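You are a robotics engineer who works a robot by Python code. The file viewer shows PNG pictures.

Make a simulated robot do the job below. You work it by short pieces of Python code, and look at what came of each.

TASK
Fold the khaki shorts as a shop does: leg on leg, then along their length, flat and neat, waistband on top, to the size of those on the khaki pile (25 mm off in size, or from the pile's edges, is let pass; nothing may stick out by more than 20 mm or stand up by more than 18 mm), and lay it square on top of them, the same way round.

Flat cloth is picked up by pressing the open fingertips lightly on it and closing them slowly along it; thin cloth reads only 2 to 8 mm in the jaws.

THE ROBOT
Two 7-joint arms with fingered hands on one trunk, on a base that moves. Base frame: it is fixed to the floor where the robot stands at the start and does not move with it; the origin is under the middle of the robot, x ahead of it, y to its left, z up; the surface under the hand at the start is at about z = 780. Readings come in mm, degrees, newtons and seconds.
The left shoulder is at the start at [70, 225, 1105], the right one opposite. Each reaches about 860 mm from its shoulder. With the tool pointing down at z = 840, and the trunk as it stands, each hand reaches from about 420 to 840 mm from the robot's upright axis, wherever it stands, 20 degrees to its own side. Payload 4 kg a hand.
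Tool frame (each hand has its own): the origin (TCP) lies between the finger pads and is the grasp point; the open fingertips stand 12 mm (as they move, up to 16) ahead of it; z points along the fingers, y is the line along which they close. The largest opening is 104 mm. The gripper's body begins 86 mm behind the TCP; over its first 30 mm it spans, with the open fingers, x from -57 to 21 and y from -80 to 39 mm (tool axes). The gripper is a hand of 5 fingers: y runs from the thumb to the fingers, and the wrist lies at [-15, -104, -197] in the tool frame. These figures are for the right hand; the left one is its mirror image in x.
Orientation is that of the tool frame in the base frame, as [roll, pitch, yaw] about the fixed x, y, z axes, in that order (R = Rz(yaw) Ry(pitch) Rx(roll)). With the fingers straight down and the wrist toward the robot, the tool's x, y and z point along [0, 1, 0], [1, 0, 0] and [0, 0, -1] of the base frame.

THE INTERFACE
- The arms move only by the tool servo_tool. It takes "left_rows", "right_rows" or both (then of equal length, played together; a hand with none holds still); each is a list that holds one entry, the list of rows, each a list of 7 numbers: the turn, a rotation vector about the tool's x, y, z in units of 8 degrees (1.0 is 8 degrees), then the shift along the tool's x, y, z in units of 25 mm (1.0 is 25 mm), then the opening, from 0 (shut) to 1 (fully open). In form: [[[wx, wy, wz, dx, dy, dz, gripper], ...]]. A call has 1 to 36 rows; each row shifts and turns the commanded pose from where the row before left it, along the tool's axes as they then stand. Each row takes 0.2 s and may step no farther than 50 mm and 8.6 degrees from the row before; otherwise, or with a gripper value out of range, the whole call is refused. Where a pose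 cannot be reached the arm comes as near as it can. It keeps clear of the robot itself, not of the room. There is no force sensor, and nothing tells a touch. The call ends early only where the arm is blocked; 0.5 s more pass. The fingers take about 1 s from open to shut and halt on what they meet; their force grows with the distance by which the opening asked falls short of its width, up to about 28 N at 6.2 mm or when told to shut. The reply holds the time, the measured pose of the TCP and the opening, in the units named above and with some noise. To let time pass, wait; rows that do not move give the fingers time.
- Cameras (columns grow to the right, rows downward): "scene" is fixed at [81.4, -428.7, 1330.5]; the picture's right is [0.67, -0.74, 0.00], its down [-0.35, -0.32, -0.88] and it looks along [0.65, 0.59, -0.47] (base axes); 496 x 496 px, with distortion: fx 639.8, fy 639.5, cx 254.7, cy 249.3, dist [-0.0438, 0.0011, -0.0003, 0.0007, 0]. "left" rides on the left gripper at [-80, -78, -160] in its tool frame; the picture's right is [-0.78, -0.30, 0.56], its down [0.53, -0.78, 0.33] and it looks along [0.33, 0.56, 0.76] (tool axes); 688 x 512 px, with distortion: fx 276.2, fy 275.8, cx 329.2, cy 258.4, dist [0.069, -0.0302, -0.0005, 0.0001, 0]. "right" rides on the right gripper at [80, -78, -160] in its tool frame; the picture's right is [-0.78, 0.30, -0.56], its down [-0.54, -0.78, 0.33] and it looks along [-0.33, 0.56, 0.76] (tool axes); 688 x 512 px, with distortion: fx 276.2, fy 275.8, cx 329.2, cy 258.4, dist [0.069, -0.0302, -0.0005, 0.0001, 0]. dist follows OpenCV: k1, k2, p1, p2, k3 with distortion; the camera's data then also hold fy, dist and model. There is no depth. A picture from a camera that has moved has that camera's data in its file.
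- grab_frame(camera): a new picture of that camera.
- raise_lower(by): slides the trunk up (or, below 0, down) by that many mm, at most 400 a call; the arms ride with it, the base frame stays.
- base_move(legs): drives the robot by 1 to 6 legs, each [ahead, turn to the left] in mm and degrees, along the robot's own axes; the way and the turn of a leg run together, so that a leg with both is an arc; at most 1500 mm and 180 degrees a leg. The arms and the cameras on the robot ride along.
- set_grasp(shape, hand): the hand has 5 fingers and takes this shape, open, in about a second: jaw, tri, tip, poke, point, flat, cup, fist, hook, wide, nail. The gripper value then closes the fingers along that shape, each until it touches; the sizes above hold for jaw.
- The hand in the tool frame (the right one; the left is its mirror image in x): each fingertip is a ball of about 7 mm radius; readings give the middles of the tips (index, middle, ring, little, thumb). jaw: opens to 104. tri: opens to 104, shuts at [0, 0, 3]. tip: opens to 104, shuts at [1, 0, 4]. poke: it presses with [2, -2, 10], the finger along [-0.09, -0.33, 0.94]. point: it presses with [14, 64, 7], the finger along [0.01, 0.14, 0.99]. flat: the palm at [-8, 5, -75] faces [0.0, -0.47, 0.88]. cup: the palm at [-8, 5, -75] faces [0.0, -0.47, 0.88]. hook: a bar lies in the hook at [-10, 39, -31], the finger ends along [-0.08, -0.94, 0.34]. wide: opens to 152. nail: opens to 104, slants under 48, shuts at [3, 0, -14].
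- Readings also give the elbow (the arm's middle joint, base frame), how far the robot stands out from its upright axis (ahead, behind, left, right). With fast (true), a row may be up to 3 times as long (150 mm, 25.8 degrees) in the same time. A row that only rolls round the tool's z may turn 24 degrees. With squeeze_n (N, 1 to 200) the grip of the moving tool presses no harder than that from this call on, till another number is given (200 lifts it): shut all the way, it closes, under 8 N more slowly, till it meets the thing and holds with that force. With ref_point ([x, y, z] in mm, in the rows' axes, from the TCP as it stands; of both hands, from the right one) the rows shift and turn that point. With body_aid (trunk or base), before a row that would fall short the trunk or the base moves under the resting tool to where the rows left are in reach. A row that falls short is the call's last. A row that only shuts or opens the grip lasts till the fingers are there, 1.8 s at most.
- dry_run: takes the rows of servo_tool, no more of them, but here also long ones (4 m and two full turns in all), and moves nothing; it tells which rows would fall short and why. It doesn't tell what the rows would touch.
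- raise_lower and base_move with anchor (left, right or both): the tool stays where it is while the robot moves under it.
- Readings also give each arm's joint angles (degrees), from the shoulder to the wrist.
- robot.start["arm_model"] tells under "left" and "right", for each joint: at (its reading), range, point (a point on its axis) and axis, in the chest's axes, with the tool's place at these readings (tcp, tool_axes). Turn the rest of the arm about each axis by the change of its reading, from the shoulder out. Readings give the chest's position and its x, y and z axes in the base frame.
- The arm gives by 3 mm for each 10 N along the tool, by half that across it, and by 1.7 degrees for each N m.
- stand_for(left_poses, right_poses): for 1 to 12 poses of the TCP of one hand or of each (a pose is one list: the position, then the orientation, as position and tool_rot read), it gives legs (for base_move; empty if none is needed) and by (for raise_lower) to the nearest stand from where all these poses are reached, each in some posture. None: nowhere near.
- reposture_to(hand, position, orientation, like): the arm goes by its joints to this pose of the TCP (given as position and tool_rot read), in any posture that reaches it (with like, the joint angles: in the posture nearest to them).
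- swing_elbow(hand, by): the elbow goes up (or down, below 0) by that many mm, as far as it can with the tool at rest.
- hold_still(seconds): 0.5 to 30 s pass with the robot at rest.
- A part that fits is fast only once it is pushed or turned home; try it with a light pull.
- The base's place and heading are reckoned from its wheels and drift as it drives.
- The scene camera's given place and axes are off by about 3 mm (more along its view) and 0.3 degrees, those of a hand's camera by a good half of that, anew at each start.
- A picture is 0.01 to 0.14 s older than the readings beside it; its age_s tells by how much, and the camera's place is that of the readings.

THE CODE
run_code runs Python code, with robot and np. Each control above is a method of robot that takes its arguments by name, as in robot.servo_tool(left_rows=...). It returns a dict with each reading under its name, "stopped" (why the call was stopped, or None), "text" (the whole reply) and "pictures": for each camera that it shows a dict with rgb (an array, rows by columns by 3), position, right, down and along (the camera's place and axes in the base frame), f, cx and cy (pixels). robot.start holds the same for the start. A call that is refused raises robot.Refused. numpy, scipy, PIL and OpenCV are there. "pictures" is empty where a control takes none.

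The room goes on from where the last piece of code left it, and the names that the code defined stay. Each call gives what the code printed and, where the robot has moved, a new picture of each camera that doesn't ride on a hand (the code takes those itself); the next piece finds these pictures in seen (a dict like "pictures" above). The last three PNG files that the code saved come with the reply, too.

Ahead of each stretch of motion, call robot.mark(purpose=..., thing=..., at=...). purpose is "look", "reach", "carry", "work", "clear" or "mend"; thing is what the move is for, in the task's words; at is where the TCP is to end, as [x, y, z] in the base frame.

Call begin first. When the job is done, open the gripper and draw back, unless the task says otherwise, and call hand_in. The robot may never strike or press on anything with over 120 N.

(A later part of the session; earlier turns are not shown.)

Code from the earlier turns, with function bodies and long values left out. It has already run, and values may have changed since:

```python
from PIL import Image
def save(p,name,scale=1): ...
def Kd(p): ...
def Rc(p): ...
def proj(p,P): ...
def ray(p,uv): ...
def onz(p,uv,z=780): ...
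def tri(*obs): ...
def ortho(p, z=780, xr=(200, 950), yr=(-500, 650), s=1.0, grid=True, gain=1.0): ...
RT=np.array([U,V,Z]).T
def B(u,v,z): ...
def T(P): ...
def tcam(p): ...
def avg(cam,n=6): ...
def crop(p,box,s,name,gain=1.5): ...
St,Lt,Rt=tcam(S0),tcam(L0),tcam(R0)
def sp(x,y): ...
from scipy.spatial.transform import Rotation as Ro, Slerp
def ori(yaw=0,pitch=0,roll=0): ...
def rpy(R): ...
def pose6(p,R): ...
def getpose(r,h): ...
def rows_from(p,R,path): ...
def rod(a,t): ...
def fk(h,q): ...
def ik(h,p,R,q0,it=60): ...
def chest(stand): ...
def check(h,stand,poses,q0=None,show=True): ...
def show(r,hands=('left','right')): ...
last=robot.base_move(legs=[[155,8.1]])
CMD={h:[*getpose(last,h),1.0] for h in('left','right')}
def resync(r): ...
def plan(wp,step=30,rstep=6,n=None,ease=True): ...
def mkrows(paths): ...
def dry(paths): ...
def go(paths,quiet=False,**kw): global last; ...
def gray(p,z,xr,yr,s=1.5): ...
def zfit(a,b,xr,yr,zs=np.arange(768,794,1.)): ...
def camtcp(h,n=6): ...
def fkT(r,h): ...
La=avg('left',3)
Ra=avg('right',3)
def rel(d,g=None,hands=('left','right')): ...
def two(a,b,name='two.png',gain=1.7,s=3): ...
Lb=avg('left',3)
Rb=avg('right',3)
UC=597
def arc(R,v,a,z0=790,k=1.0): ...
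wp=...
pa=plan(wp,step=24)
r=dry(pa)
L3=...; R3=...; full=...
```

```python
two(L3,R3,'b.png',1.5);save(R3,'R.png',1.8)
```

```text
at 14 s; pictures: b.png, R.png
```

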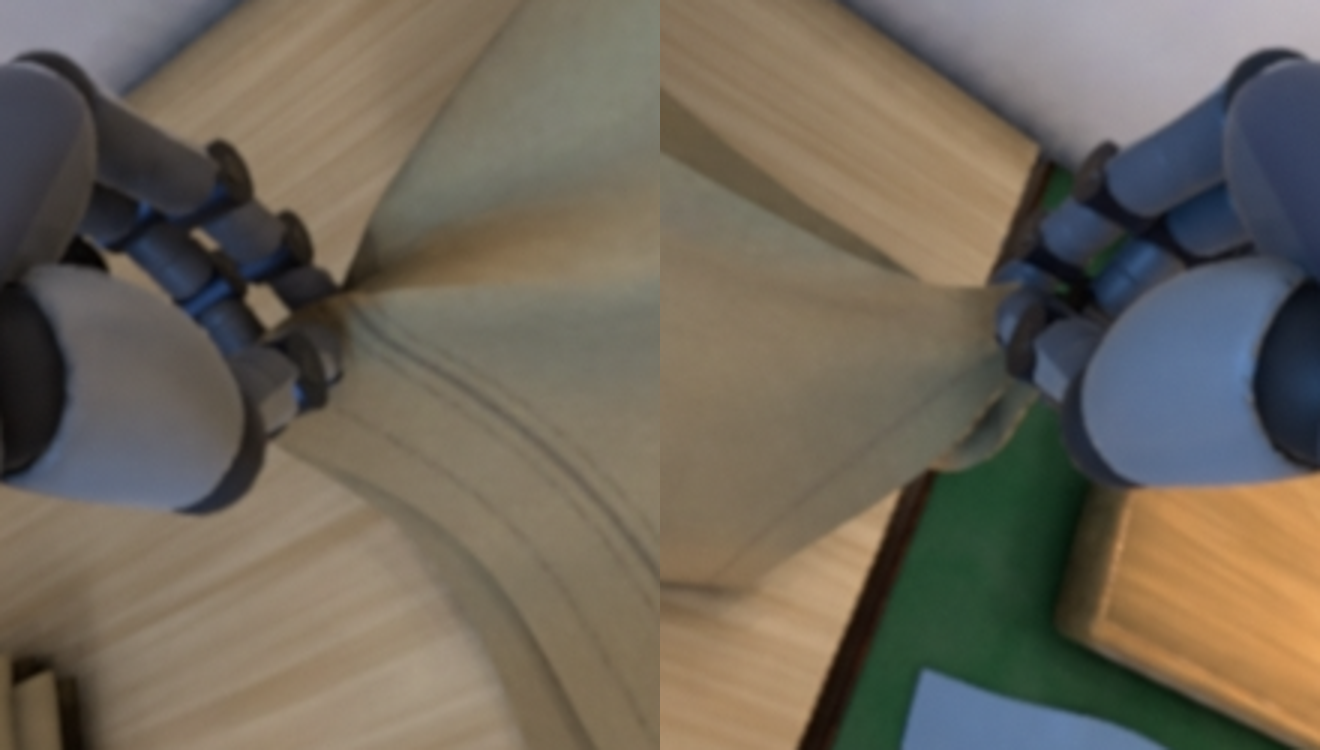

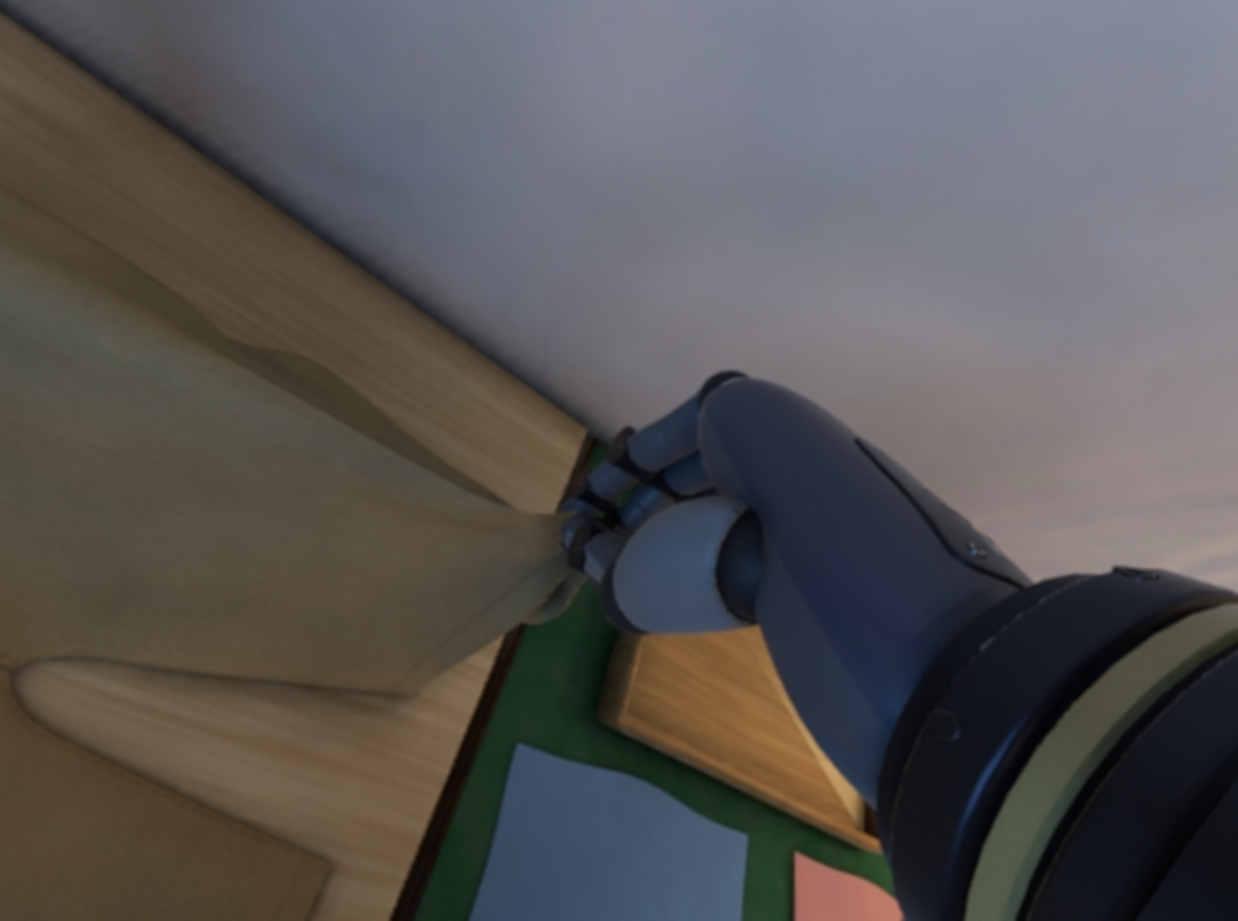

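```python
def basego(legs,**kw):
    global last
    b0=last['robot x, y, heading']
    last=robot.base_move(legs=legs,**kw);b1=last['robot x, y, heading']
    if 'anchor' not in kw:
        Q=Ro.from_euler('z',b1[2]-b0[2],degrees=True).as_matrix()
        for h in CMD:
            CMD[h][0]=Q@(CMD[h][0]-np.array([b0[0],b0[1],0]))+np.array([b1[0],b1[1],0]);CMD[h][1]=Q@CMD[h][1]
    show(last)
    for h in CMD:
        p,R=getpose(last,h);print('  ',h,'meas-cmd',T(p-CMD[h][0]).round(1),np.degrees(Ro.from_matrix(R@CMD[h][1].T).as_rotvec()@RT).round(1))
    if last['stopped']: print(last['text'])
basego([[-215,0]])
L4=avg('left',3);R4=avg('right',3);full(L4,R4);S4=avg('scene',3);save(S4,'S.png',2)
```

```text
t 19.3 stopped None base [-60.2, -26.6, 8.4] chest [ -64.3  -13.8 1106.5] out [601.0, 270.0, 476.0, 594.0]
left T [486.3  97.2 898.1] rot [180.0, -0.1, 98.2] w 4.8 elbow [ 265.  387. 1006.] q [68, 36, -65, 113, 42, -93, 65]
   tips [[-8.9, 14.1, 5.4], [10.5, 10.7, 3.6], [26.9, 3.8, -0.1], [43.4, 6.2, -12.8], [-4.8, -2.1, 1.0]]
right T [ 484.2 -330.7 1009.4] rot [-180.0, -0.1, 98.3] w 0.7 elbow [ 153. -533. 1110.] q [88, 67, -70, 110, 71, -80, 42]
   tips [[6.7, 15.9, 6.7], [-9.9, -1.4, 0.4], [-27.5, 2.0, 0.1], [-41.9, 3.6, -12.2], [3.9, 5.7, -3.5]]
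   left meas-cmd [1.4 1.2 0.3] [ 0.1 -0.  -0.1]
   right meas-cmd [ 0.2  2.3 -1.9] [ 0.1 -0.   0. ]
at 20 s; pictures: scene, full.png, S.png
```

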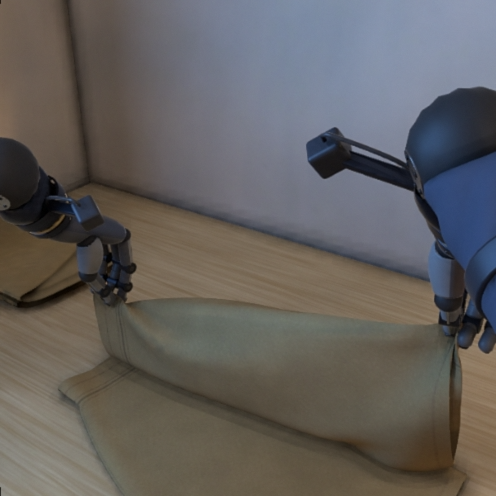

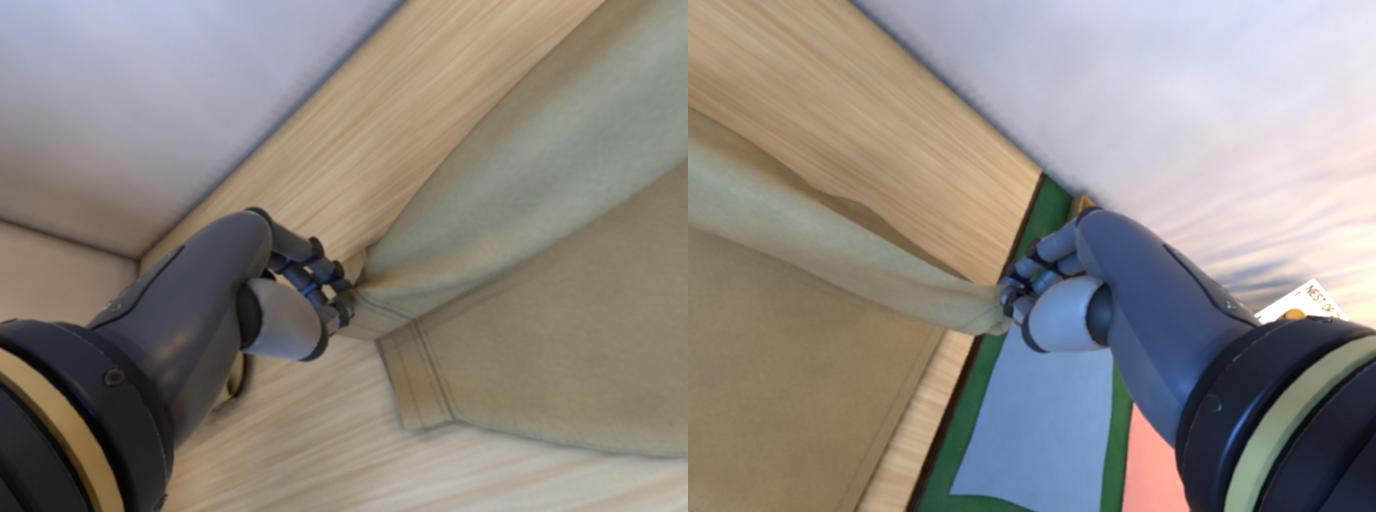

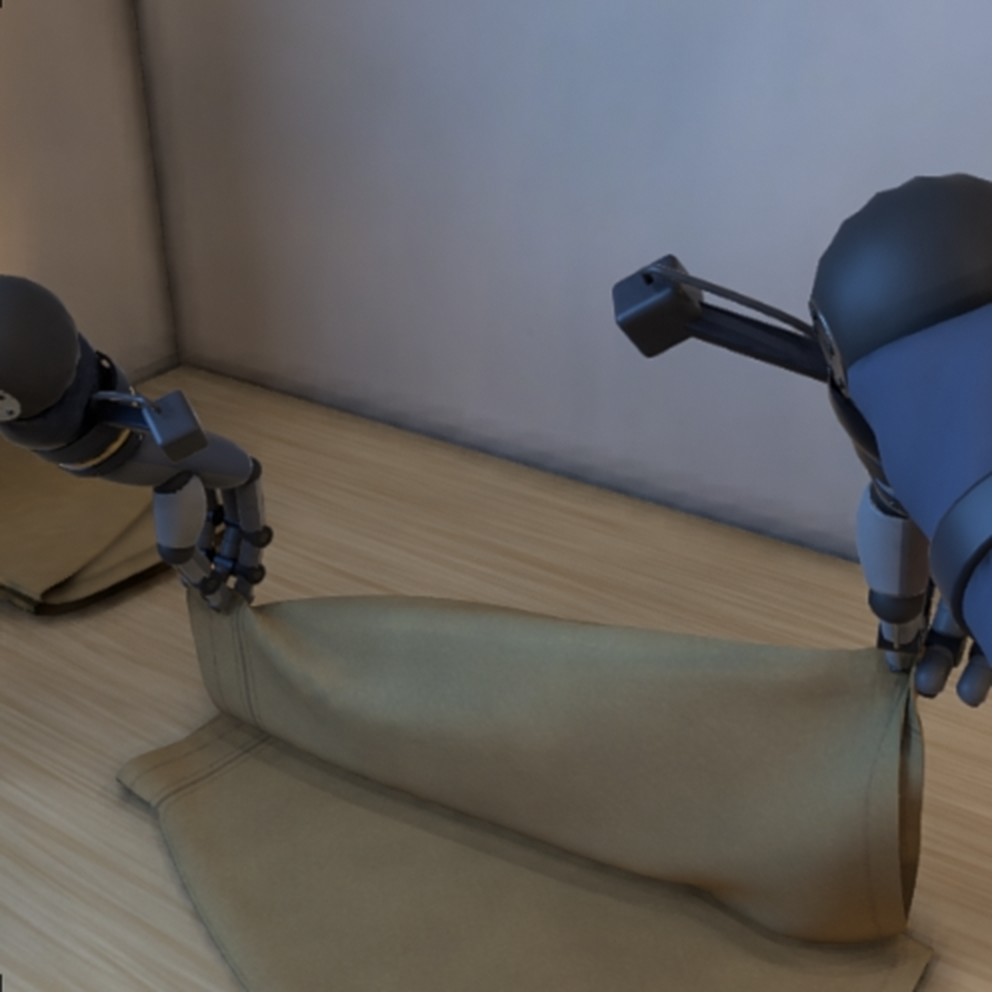

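```python
kw=dict(xr=(220,720),yr=(-450,250),gain=1.5,s=1.5,z=783)
ortho(tcam(L4),**kw).save('oL.png');ortho(tcam(S4),**kw).save('oS.png')
print('waist near corner now',onz(tcam(S4),(118/2,777/2),786).round(),'was',onz(St,(107/2,780/2),786).round())
wp={'left':[((460,98,868),(0,5,0),None),((442,99,835),(0,10,0),None),((436,100,808),(0,15,0),None)],
    'right':[((405,-331,945),(0,5,0),None),((355,-330,870),(5,10,0),None),((338,-329,808),(8,15,0),None)]}
pa=plan(wp,step=22)
r=dry(pa)
```

```text
waist near corner now [[407. 124. 786.]] was [[401. 127. 786.]]
every row is in reach
at 20 s; pictures: scene, oL.png, oS.png
```

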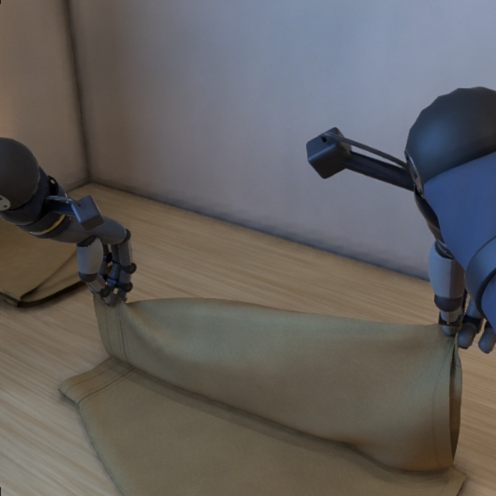

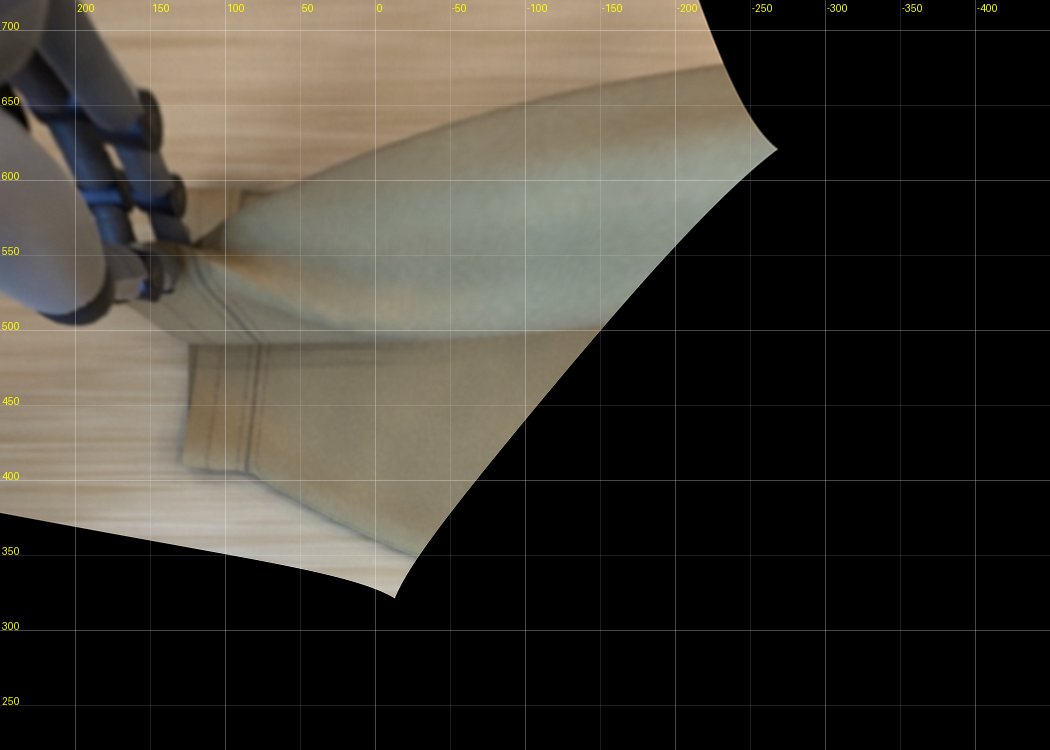

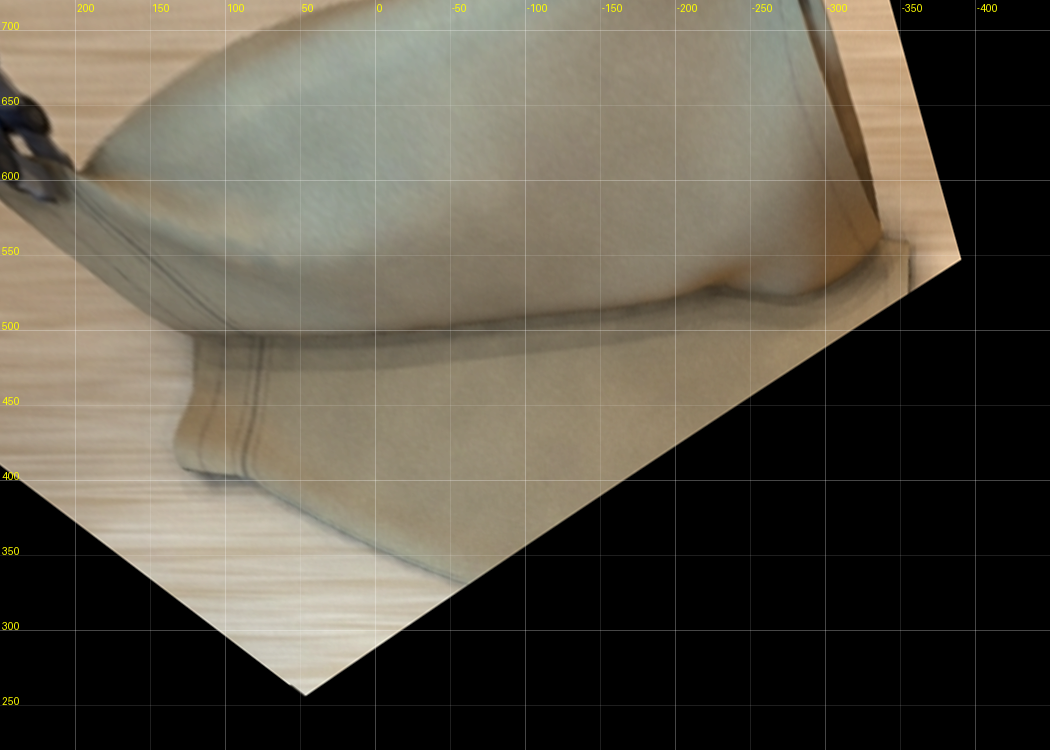

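```python
robot.mark(purpose='work',thing='lay leg on leg of the khaki shorts',at=[float(x) for x in B(338,-329,808)])
go(pa)
L5=avg('left',3);R5=avg('right',3);full(L5,R5);S5=avg('scene',3);save(S5,'S.png',2)
```

```text
t 23.2 stopped None base [-60.1, -26.6, 8.5] chest [ -64.4  -14.2 1106.7] out [543.0, 270.0, 501.0, 624.0]
left T [437.1  99.9 807.6] rot [165.4, -0.2, 98.3] w 4.1 elbow [213. 418. 951.] q [52, 42, -77, 126, 10, -85, 79]
   tips [[-8.9, 14.1, 5.4], [11.3, 10.7, 3.6], [26.9, 3.8, -0.1], [43.4, 6.2, -12.8], [-4.5, -0.9, -0.8]]
right T [ 335.4 -325.7  805.7] rot [165.1, -0.2, 106.2] w 0.7 elbow [ 1.000e+00 -5.690e+02  1.105e+03] q [57, 94, -94, 140, 2, -39, 84]
   tips [[6.4, 16.1, 6.1], [-9.5, -2.7, -1.1], [-27.5, 2.0, 0.1], [-41.9, 3.6, -12.2], [3.9, 5.7, -3.5]]
   left meas-cmd [ 1.1 -0.1 -0.4] [ 0.2  0.4 -0.1]
   right meas-cmd [-2.6  3.3 -2.3] [ 0.2  0.1 -0.2]
at 24 s; pictures: scene, full.png, S.png
```

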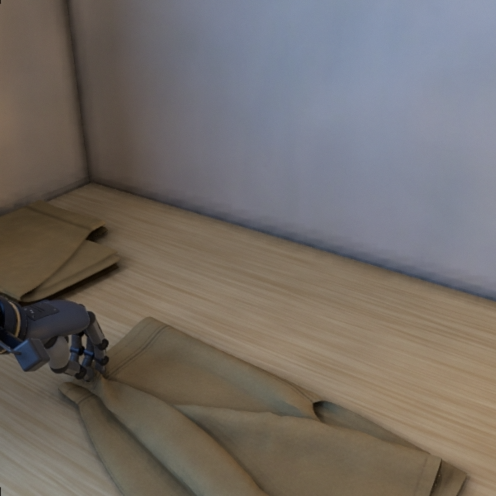

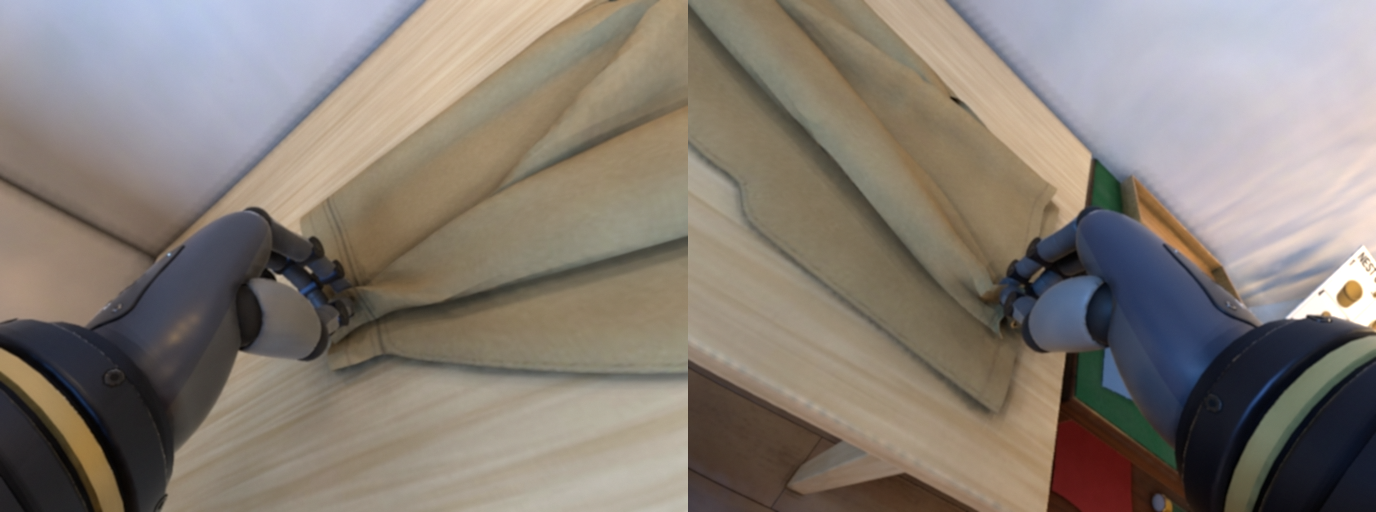

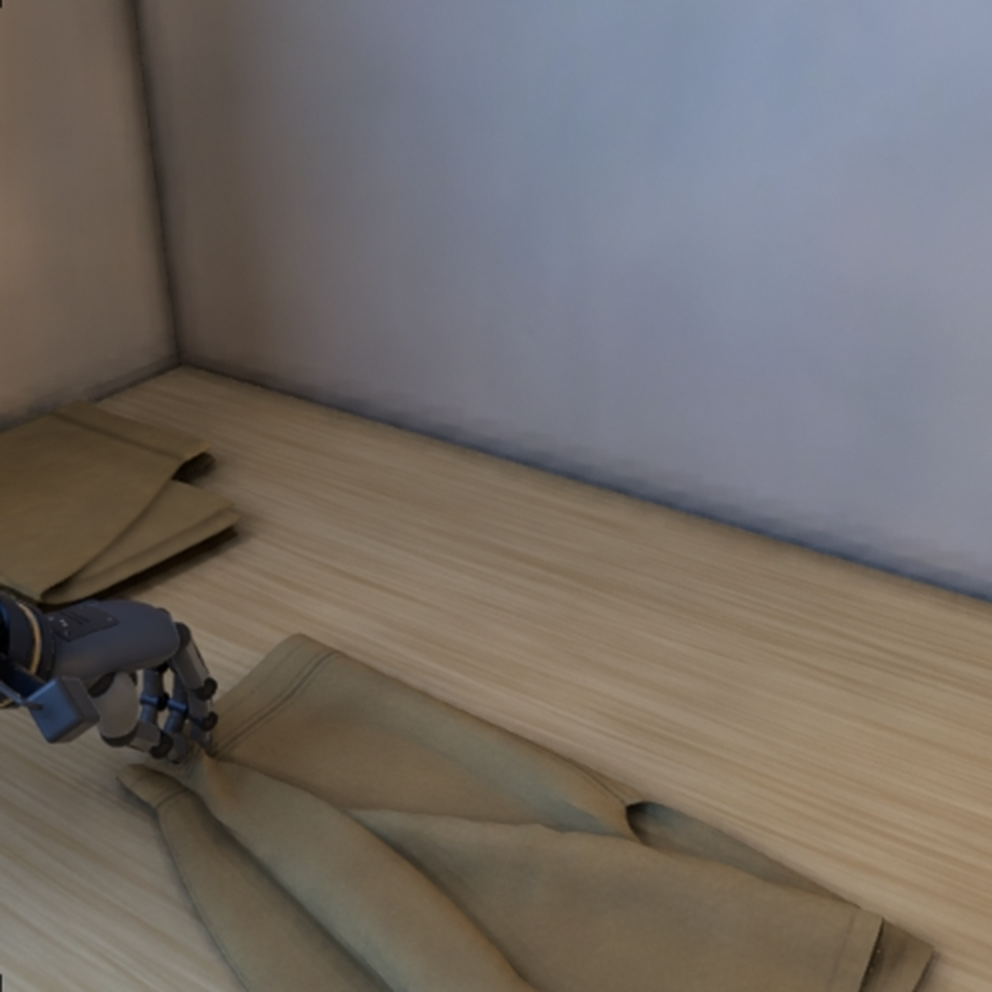

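```python
kw=dict(xr=(170,670),yr=(-450,200),gain=1.4,s=1.6,z=790)
ortho(tcam(L5),**kw).save('oL.png');ortho(tcam(R5),**kw).save('oR.png');ortho(tcam(S5),**kw).save('oS.png')
```

```text
at 24 s; pictures: oL.png, oR.png, oS.png
```

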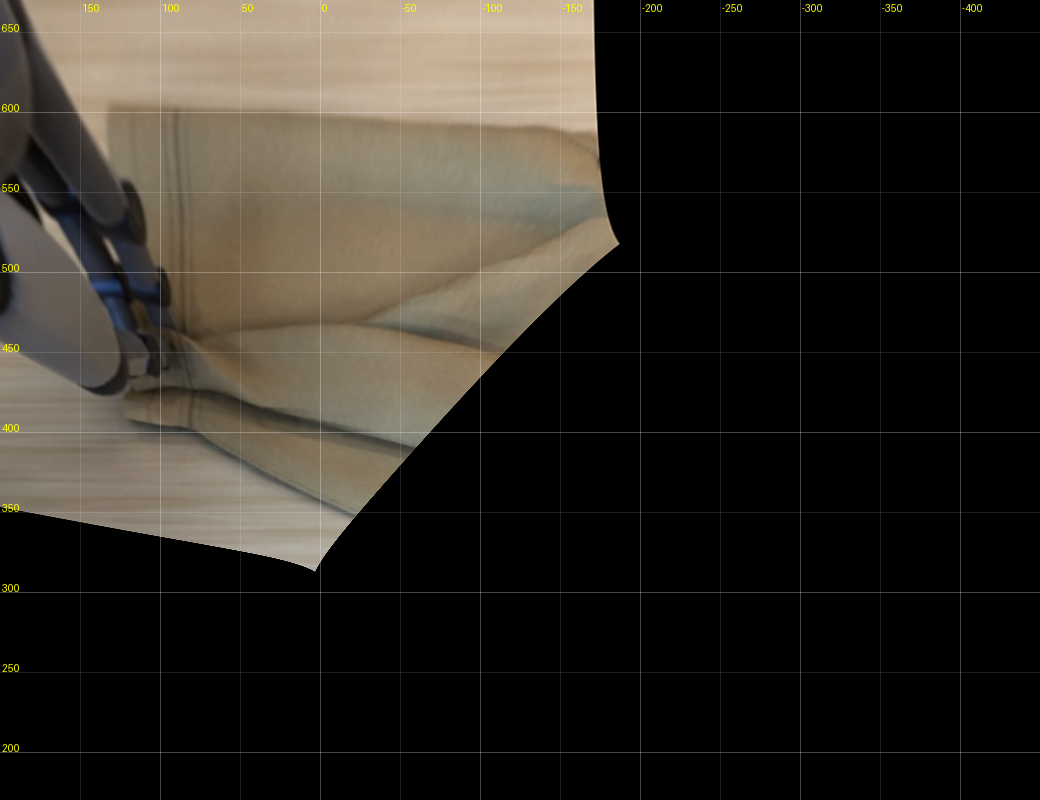

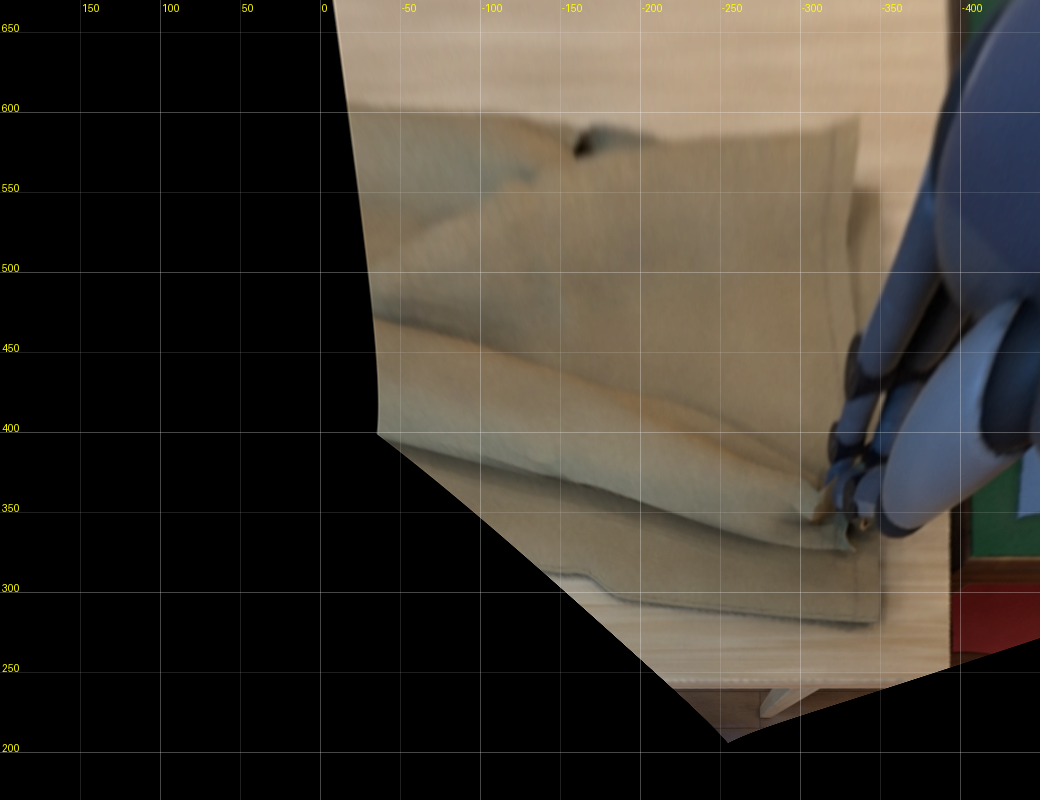

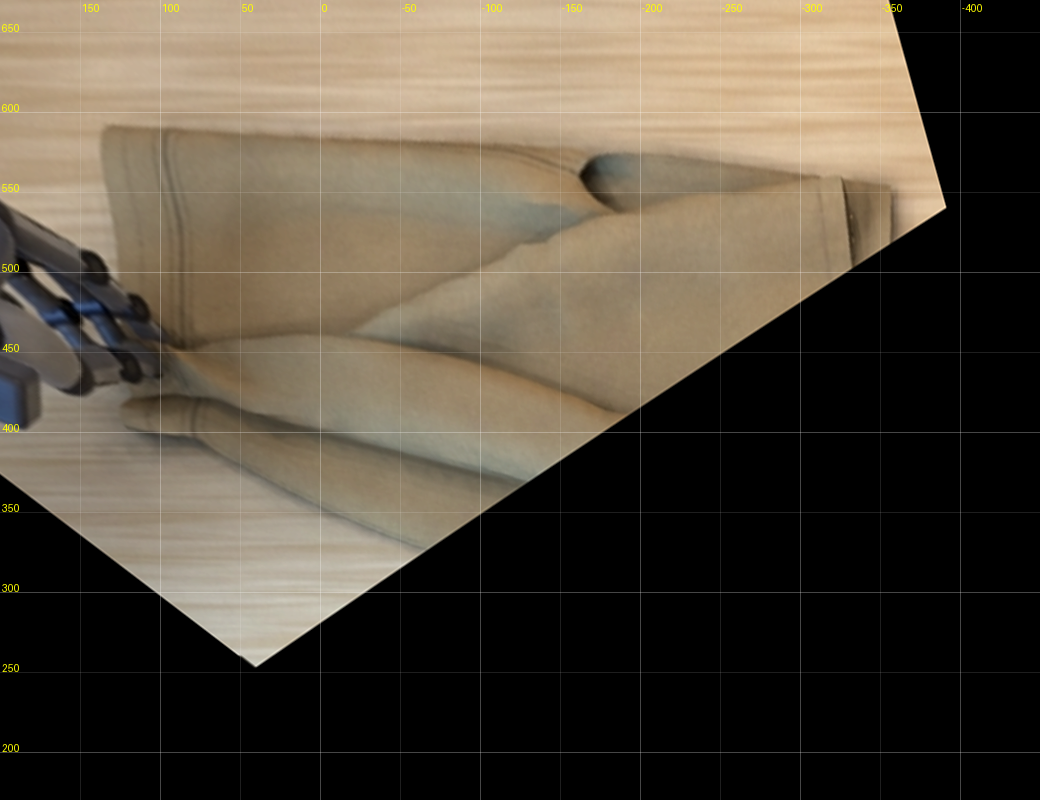

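```python
robot.mark(purpose='clear',thing='let go of the folded leg of the khaki shorts',at=[float(x) for x in B(338,-332,822)])
pa=plan({'left':[((434,100,822),(0,8,0),.85)],'right':[((338,-332,822),(8,8,0),.85)]},n=5,ease=False)
go(pa)
L6=avg('left',3);R6=avg('right',3);full(L6,R6);S6=avg('scene',3);save(S6,'S.png',2)
```

```text
t 25.2 stopped None base [-60.1, -26.6, 8.5] chest [ -64.1  -14.  1106.6] out [566.0, 270.0, 499.0, 624.0]
left T [435.  101.5 820.9] rot [172.0, 0.0, 98.3] w 82.9 elbow [226. 413. 962.] q [55, 41, -73, 125, 21, -88, 75]
   tips [[-6.9, 47.0, 4.2], [11.4, 46.9, 4.0], [28.2, 47.2, 1.5], [41.8, 47.6, -14.4], [0.8, -48.5, 3.2]]
right T [ 337.2 -329.3  819.5] rot [172.2, 0.0, 106.4] w 80.5 elbow [   7. -569. 1108.] q [59, 94, -87, 139, 27, -43, 66]
   tips [[6.1, 46.9, 4.8], [-11.3, 42.5, 5.2], [-28.1, 43.7, 1.4], [-43.1, 44.8, -12.7], [0.2, -46.9, 5.0]]
   left meas-cmd [ 1.   1.5 -1.1] [ 0.   0.  -0.1]
   right meas-cmd [-0.8  2.7 -2.5] [-0.   0.2  0. ]
at 25 s; pictures: scene, full.png, S.png
```

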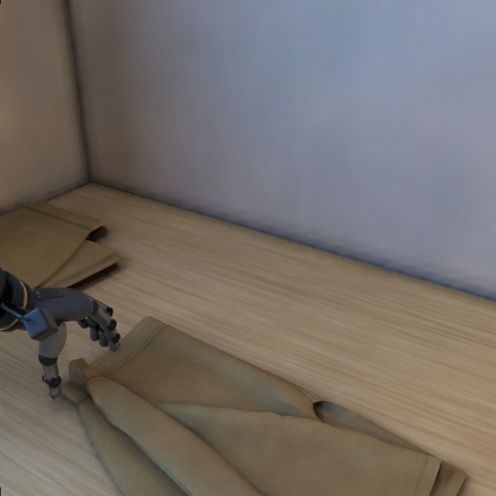

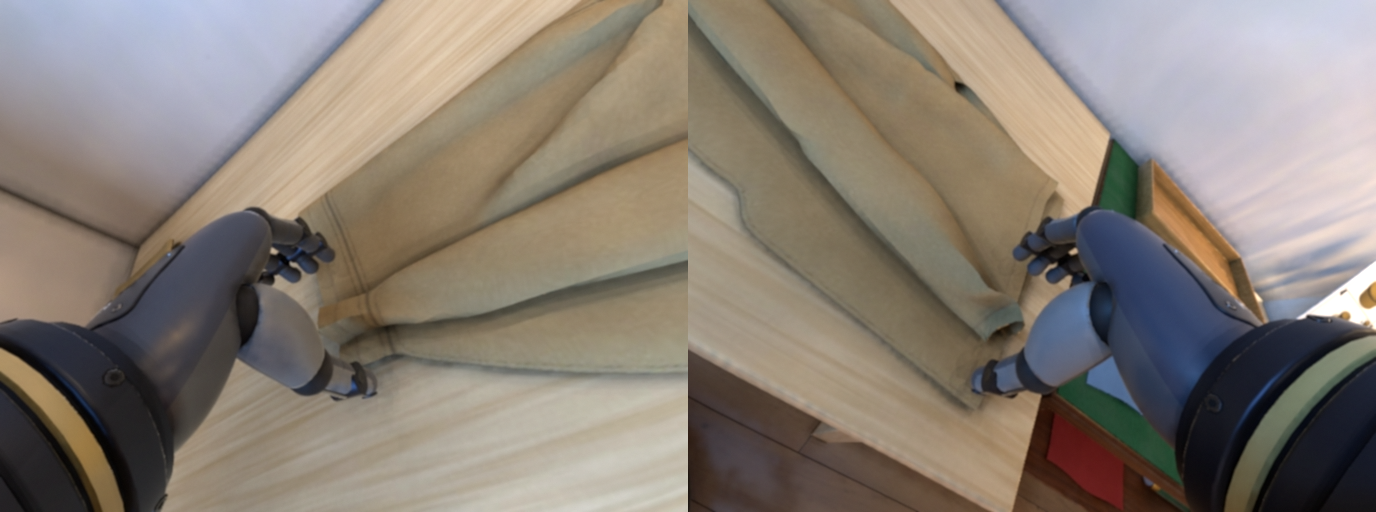

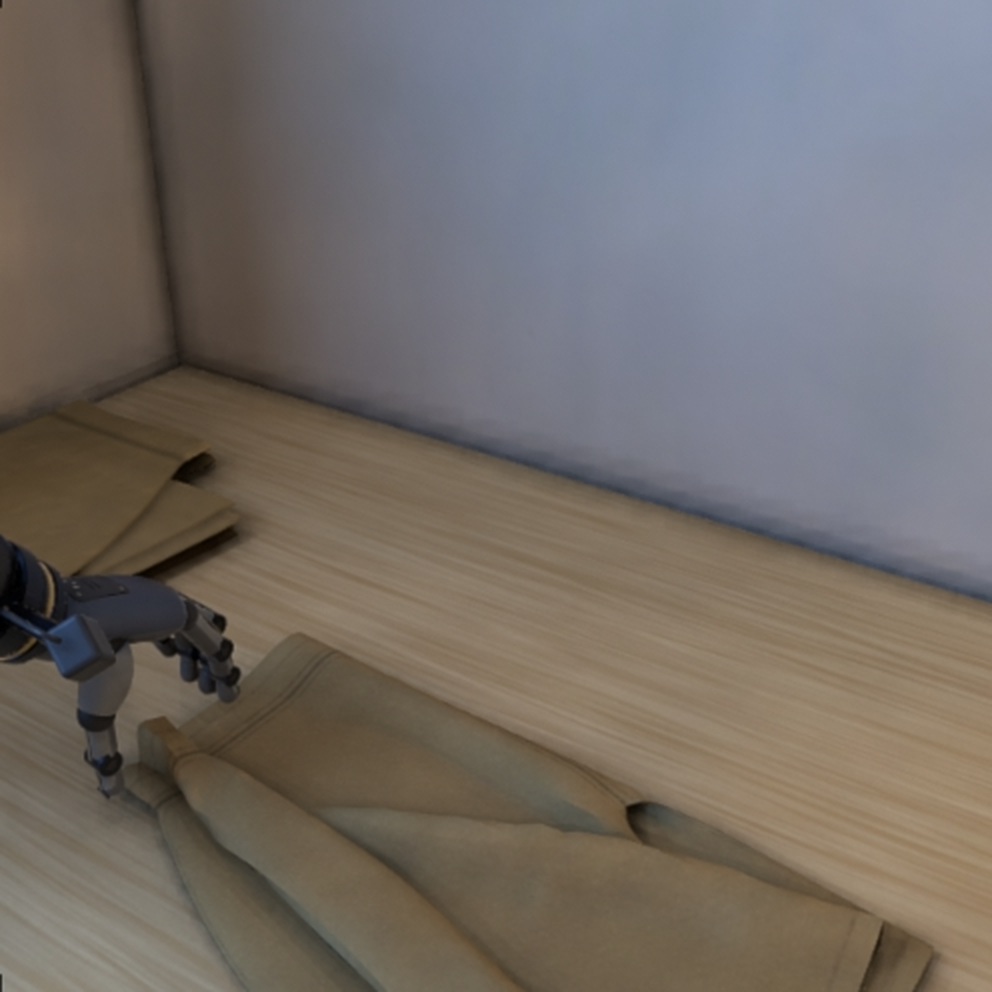

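```python
crop(L6,(280,180,520,400),5,'a.png',1.3);crop(R6,(160,150,400,420),4,'b.png',1.3)
kw=dict(xr=(220,640),yr=(-420,180),gain=1.3,s=2,z=795)
a=np.asarray(ortho(tcam(L6),**kw));b=np.asarray(ortho(tcam(R6),**kw));c=a.copy();c[:,560:]=b[:,560:];Image.fromarray(c).save('o.png')
```

```text
at 25 s; pictures: a.png, b.png, o.png
```

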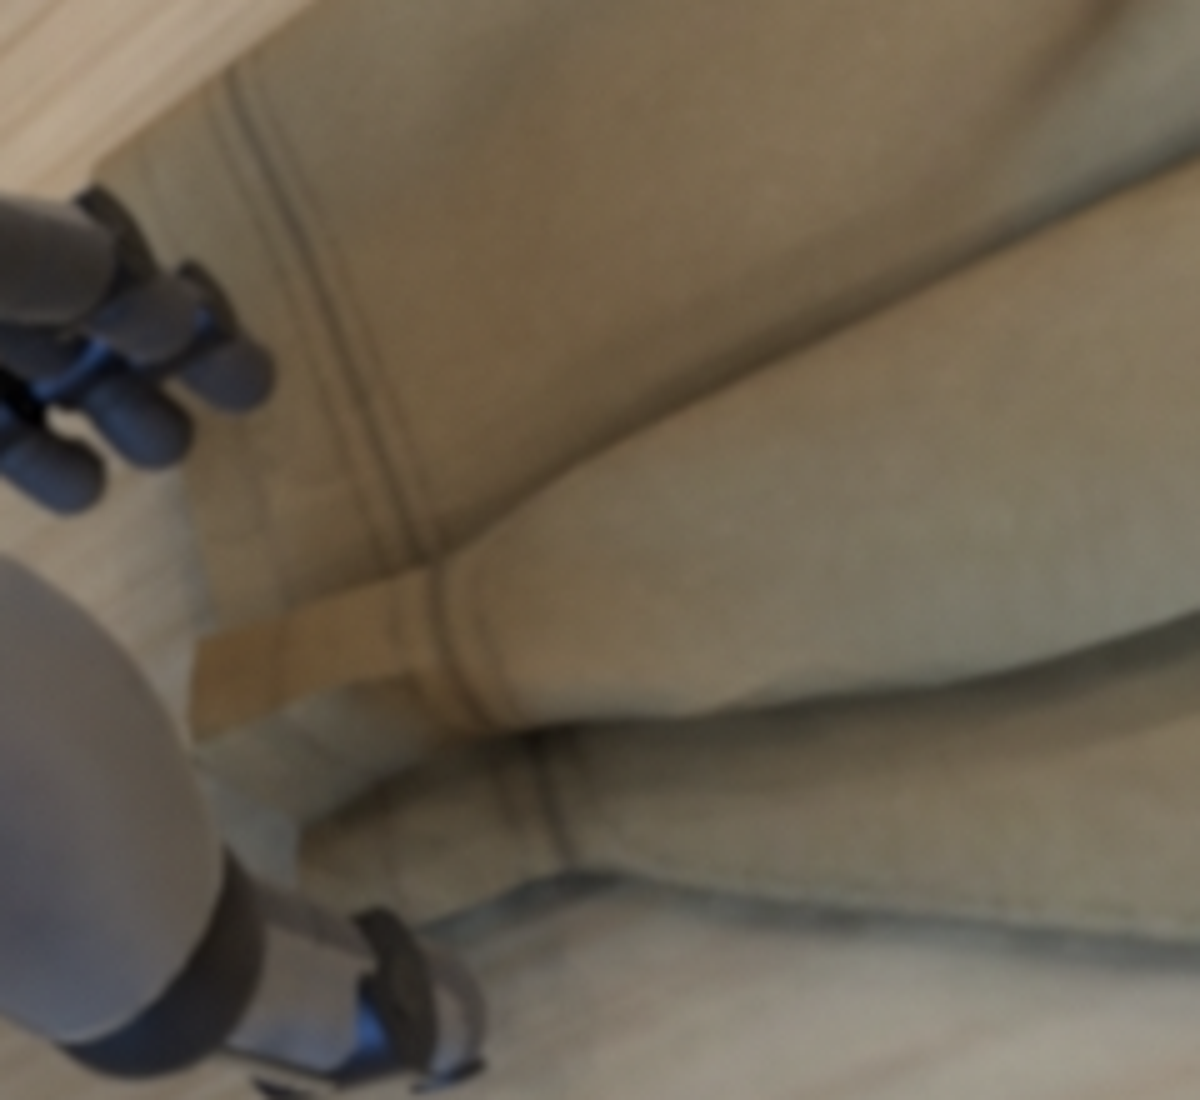

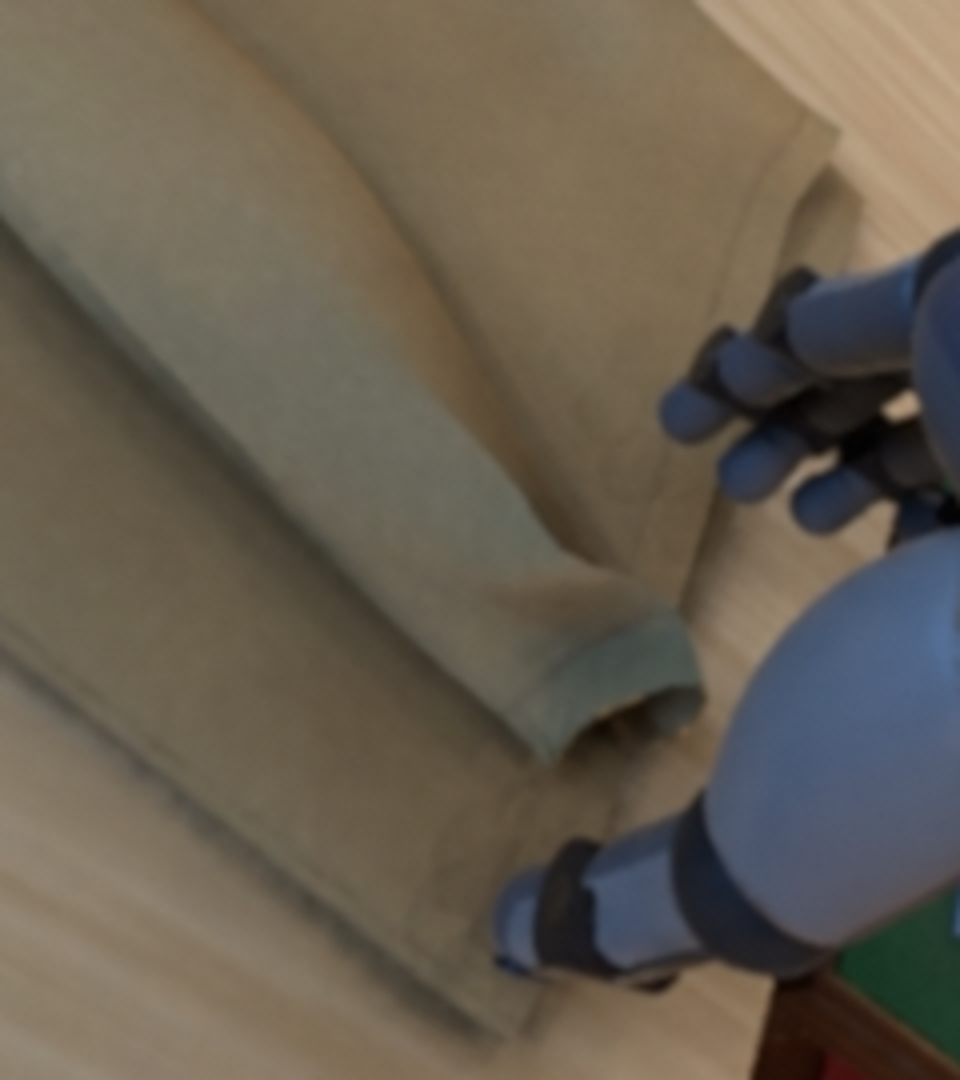

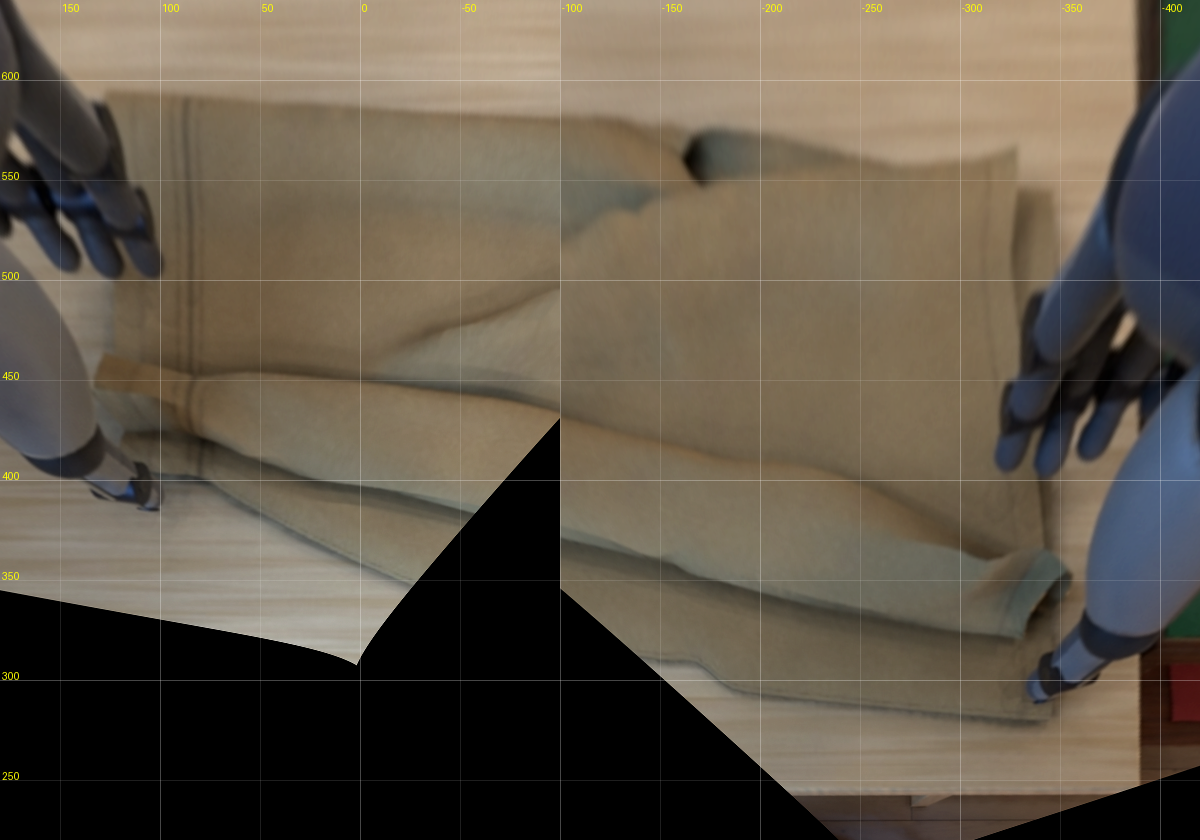

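```python
def at_tip(P,o,tip):
    R=ori(*o);return tuple(T(B(*P)-R@np.array(tip,float)))
tl=(2.5,47,4);tr=(-2.5,47,4)
oL=(0,-15,0);oR=(5,-15,0)
wp={'left':[(at_tip((485,45,822),(0,-8,0),tl),(0,-8,0),.8),(at_tip((478,5,799),oL,tl),oL,None),(at_tip((450,5,796),oL,tl),oL,None),(at_tip((405,5,797),oL,tl),oL,None),(at_tip((372,5,800),oL,tl),oL,None)],
    'right':[(at_tip((425,-275,826),(6,-8,0),tr),(6,-8,0),.8),(at_tip((435,-235,800),oR,tr),oR,None),(at_tip((405,-237,796),oR,tr),oR,None),(at_tip((360,-241,797),oR,tr),oR,None),(at_tip((325,-245,800),oR,tr),oR,None)]}
pa=plan(wp,step=14,rstep=5)
print(len(pa['left']));r=dry(pa)
```

```text
20
every row is in reach
at 25 s; pictures: scene
```

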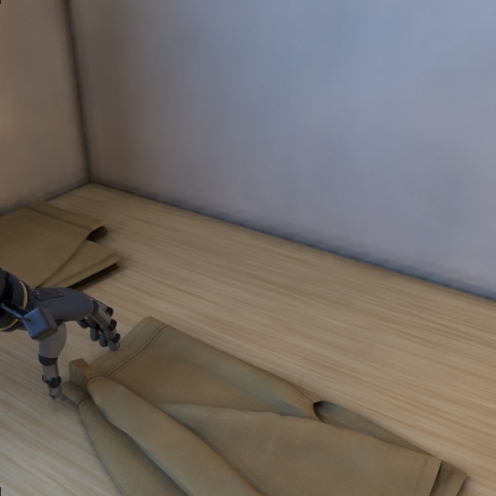

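```python
robot.mark(purpose='mend',thing='stroke out the rolled side edge of the khaki shorts',at=[float(x) for x in pa['right'][-1][0]])
go(pa)
def snap(n=3):
    return avg('left',n),avg('right',n),avg('scene',n)
L7,R7,S7=snap();full(L7,R7);save(S7,'S.png',2)
```

```text
t 29.9 stopped None base [-60.1, -26.6, 8.5] chest [ -63.9  -14.  1106.8] out [474.0, 270.0, 402.0, 597.0]
left T [329.8   4.5 813.8] rot [-165.2, 0.0, 98.6] w 83.0 elbow [283. 322. 972.] q [63, 23, -79, 123, 46, -104, 90]
   tips [[-6.5, 48.9, 4.4], [10.7, 48.6, 4.5], [27.1, 48.7, 0.3], [42.7, 50.1, -15.5], [0.8, -48.5, 3.2]]
right T [ 281.3 -242.9  813.1] rot [-165.1, 0.0, 103.5] w 81.9 elbow [ 115. -548. 1064.] q [67, 73, -85, 144, 52, -77, 69]
   tips [[5.7, 49.0, 4.7], [-11.1, 49.0, 3.9], [-28.3, 50.8, 0.3], [-42.3, 49.9, -15.7], [0.3, -48.6, 2.7]]
   left meas-cmd [ 2.2  2.  -2.2] [ 0.  -0.2  0.2]
   right meas-cmd [ 0.7  3.5 -2.9] [ 0.  -0.1  0.1]
at 30 s; pictures: scene, full.png, S.png
```

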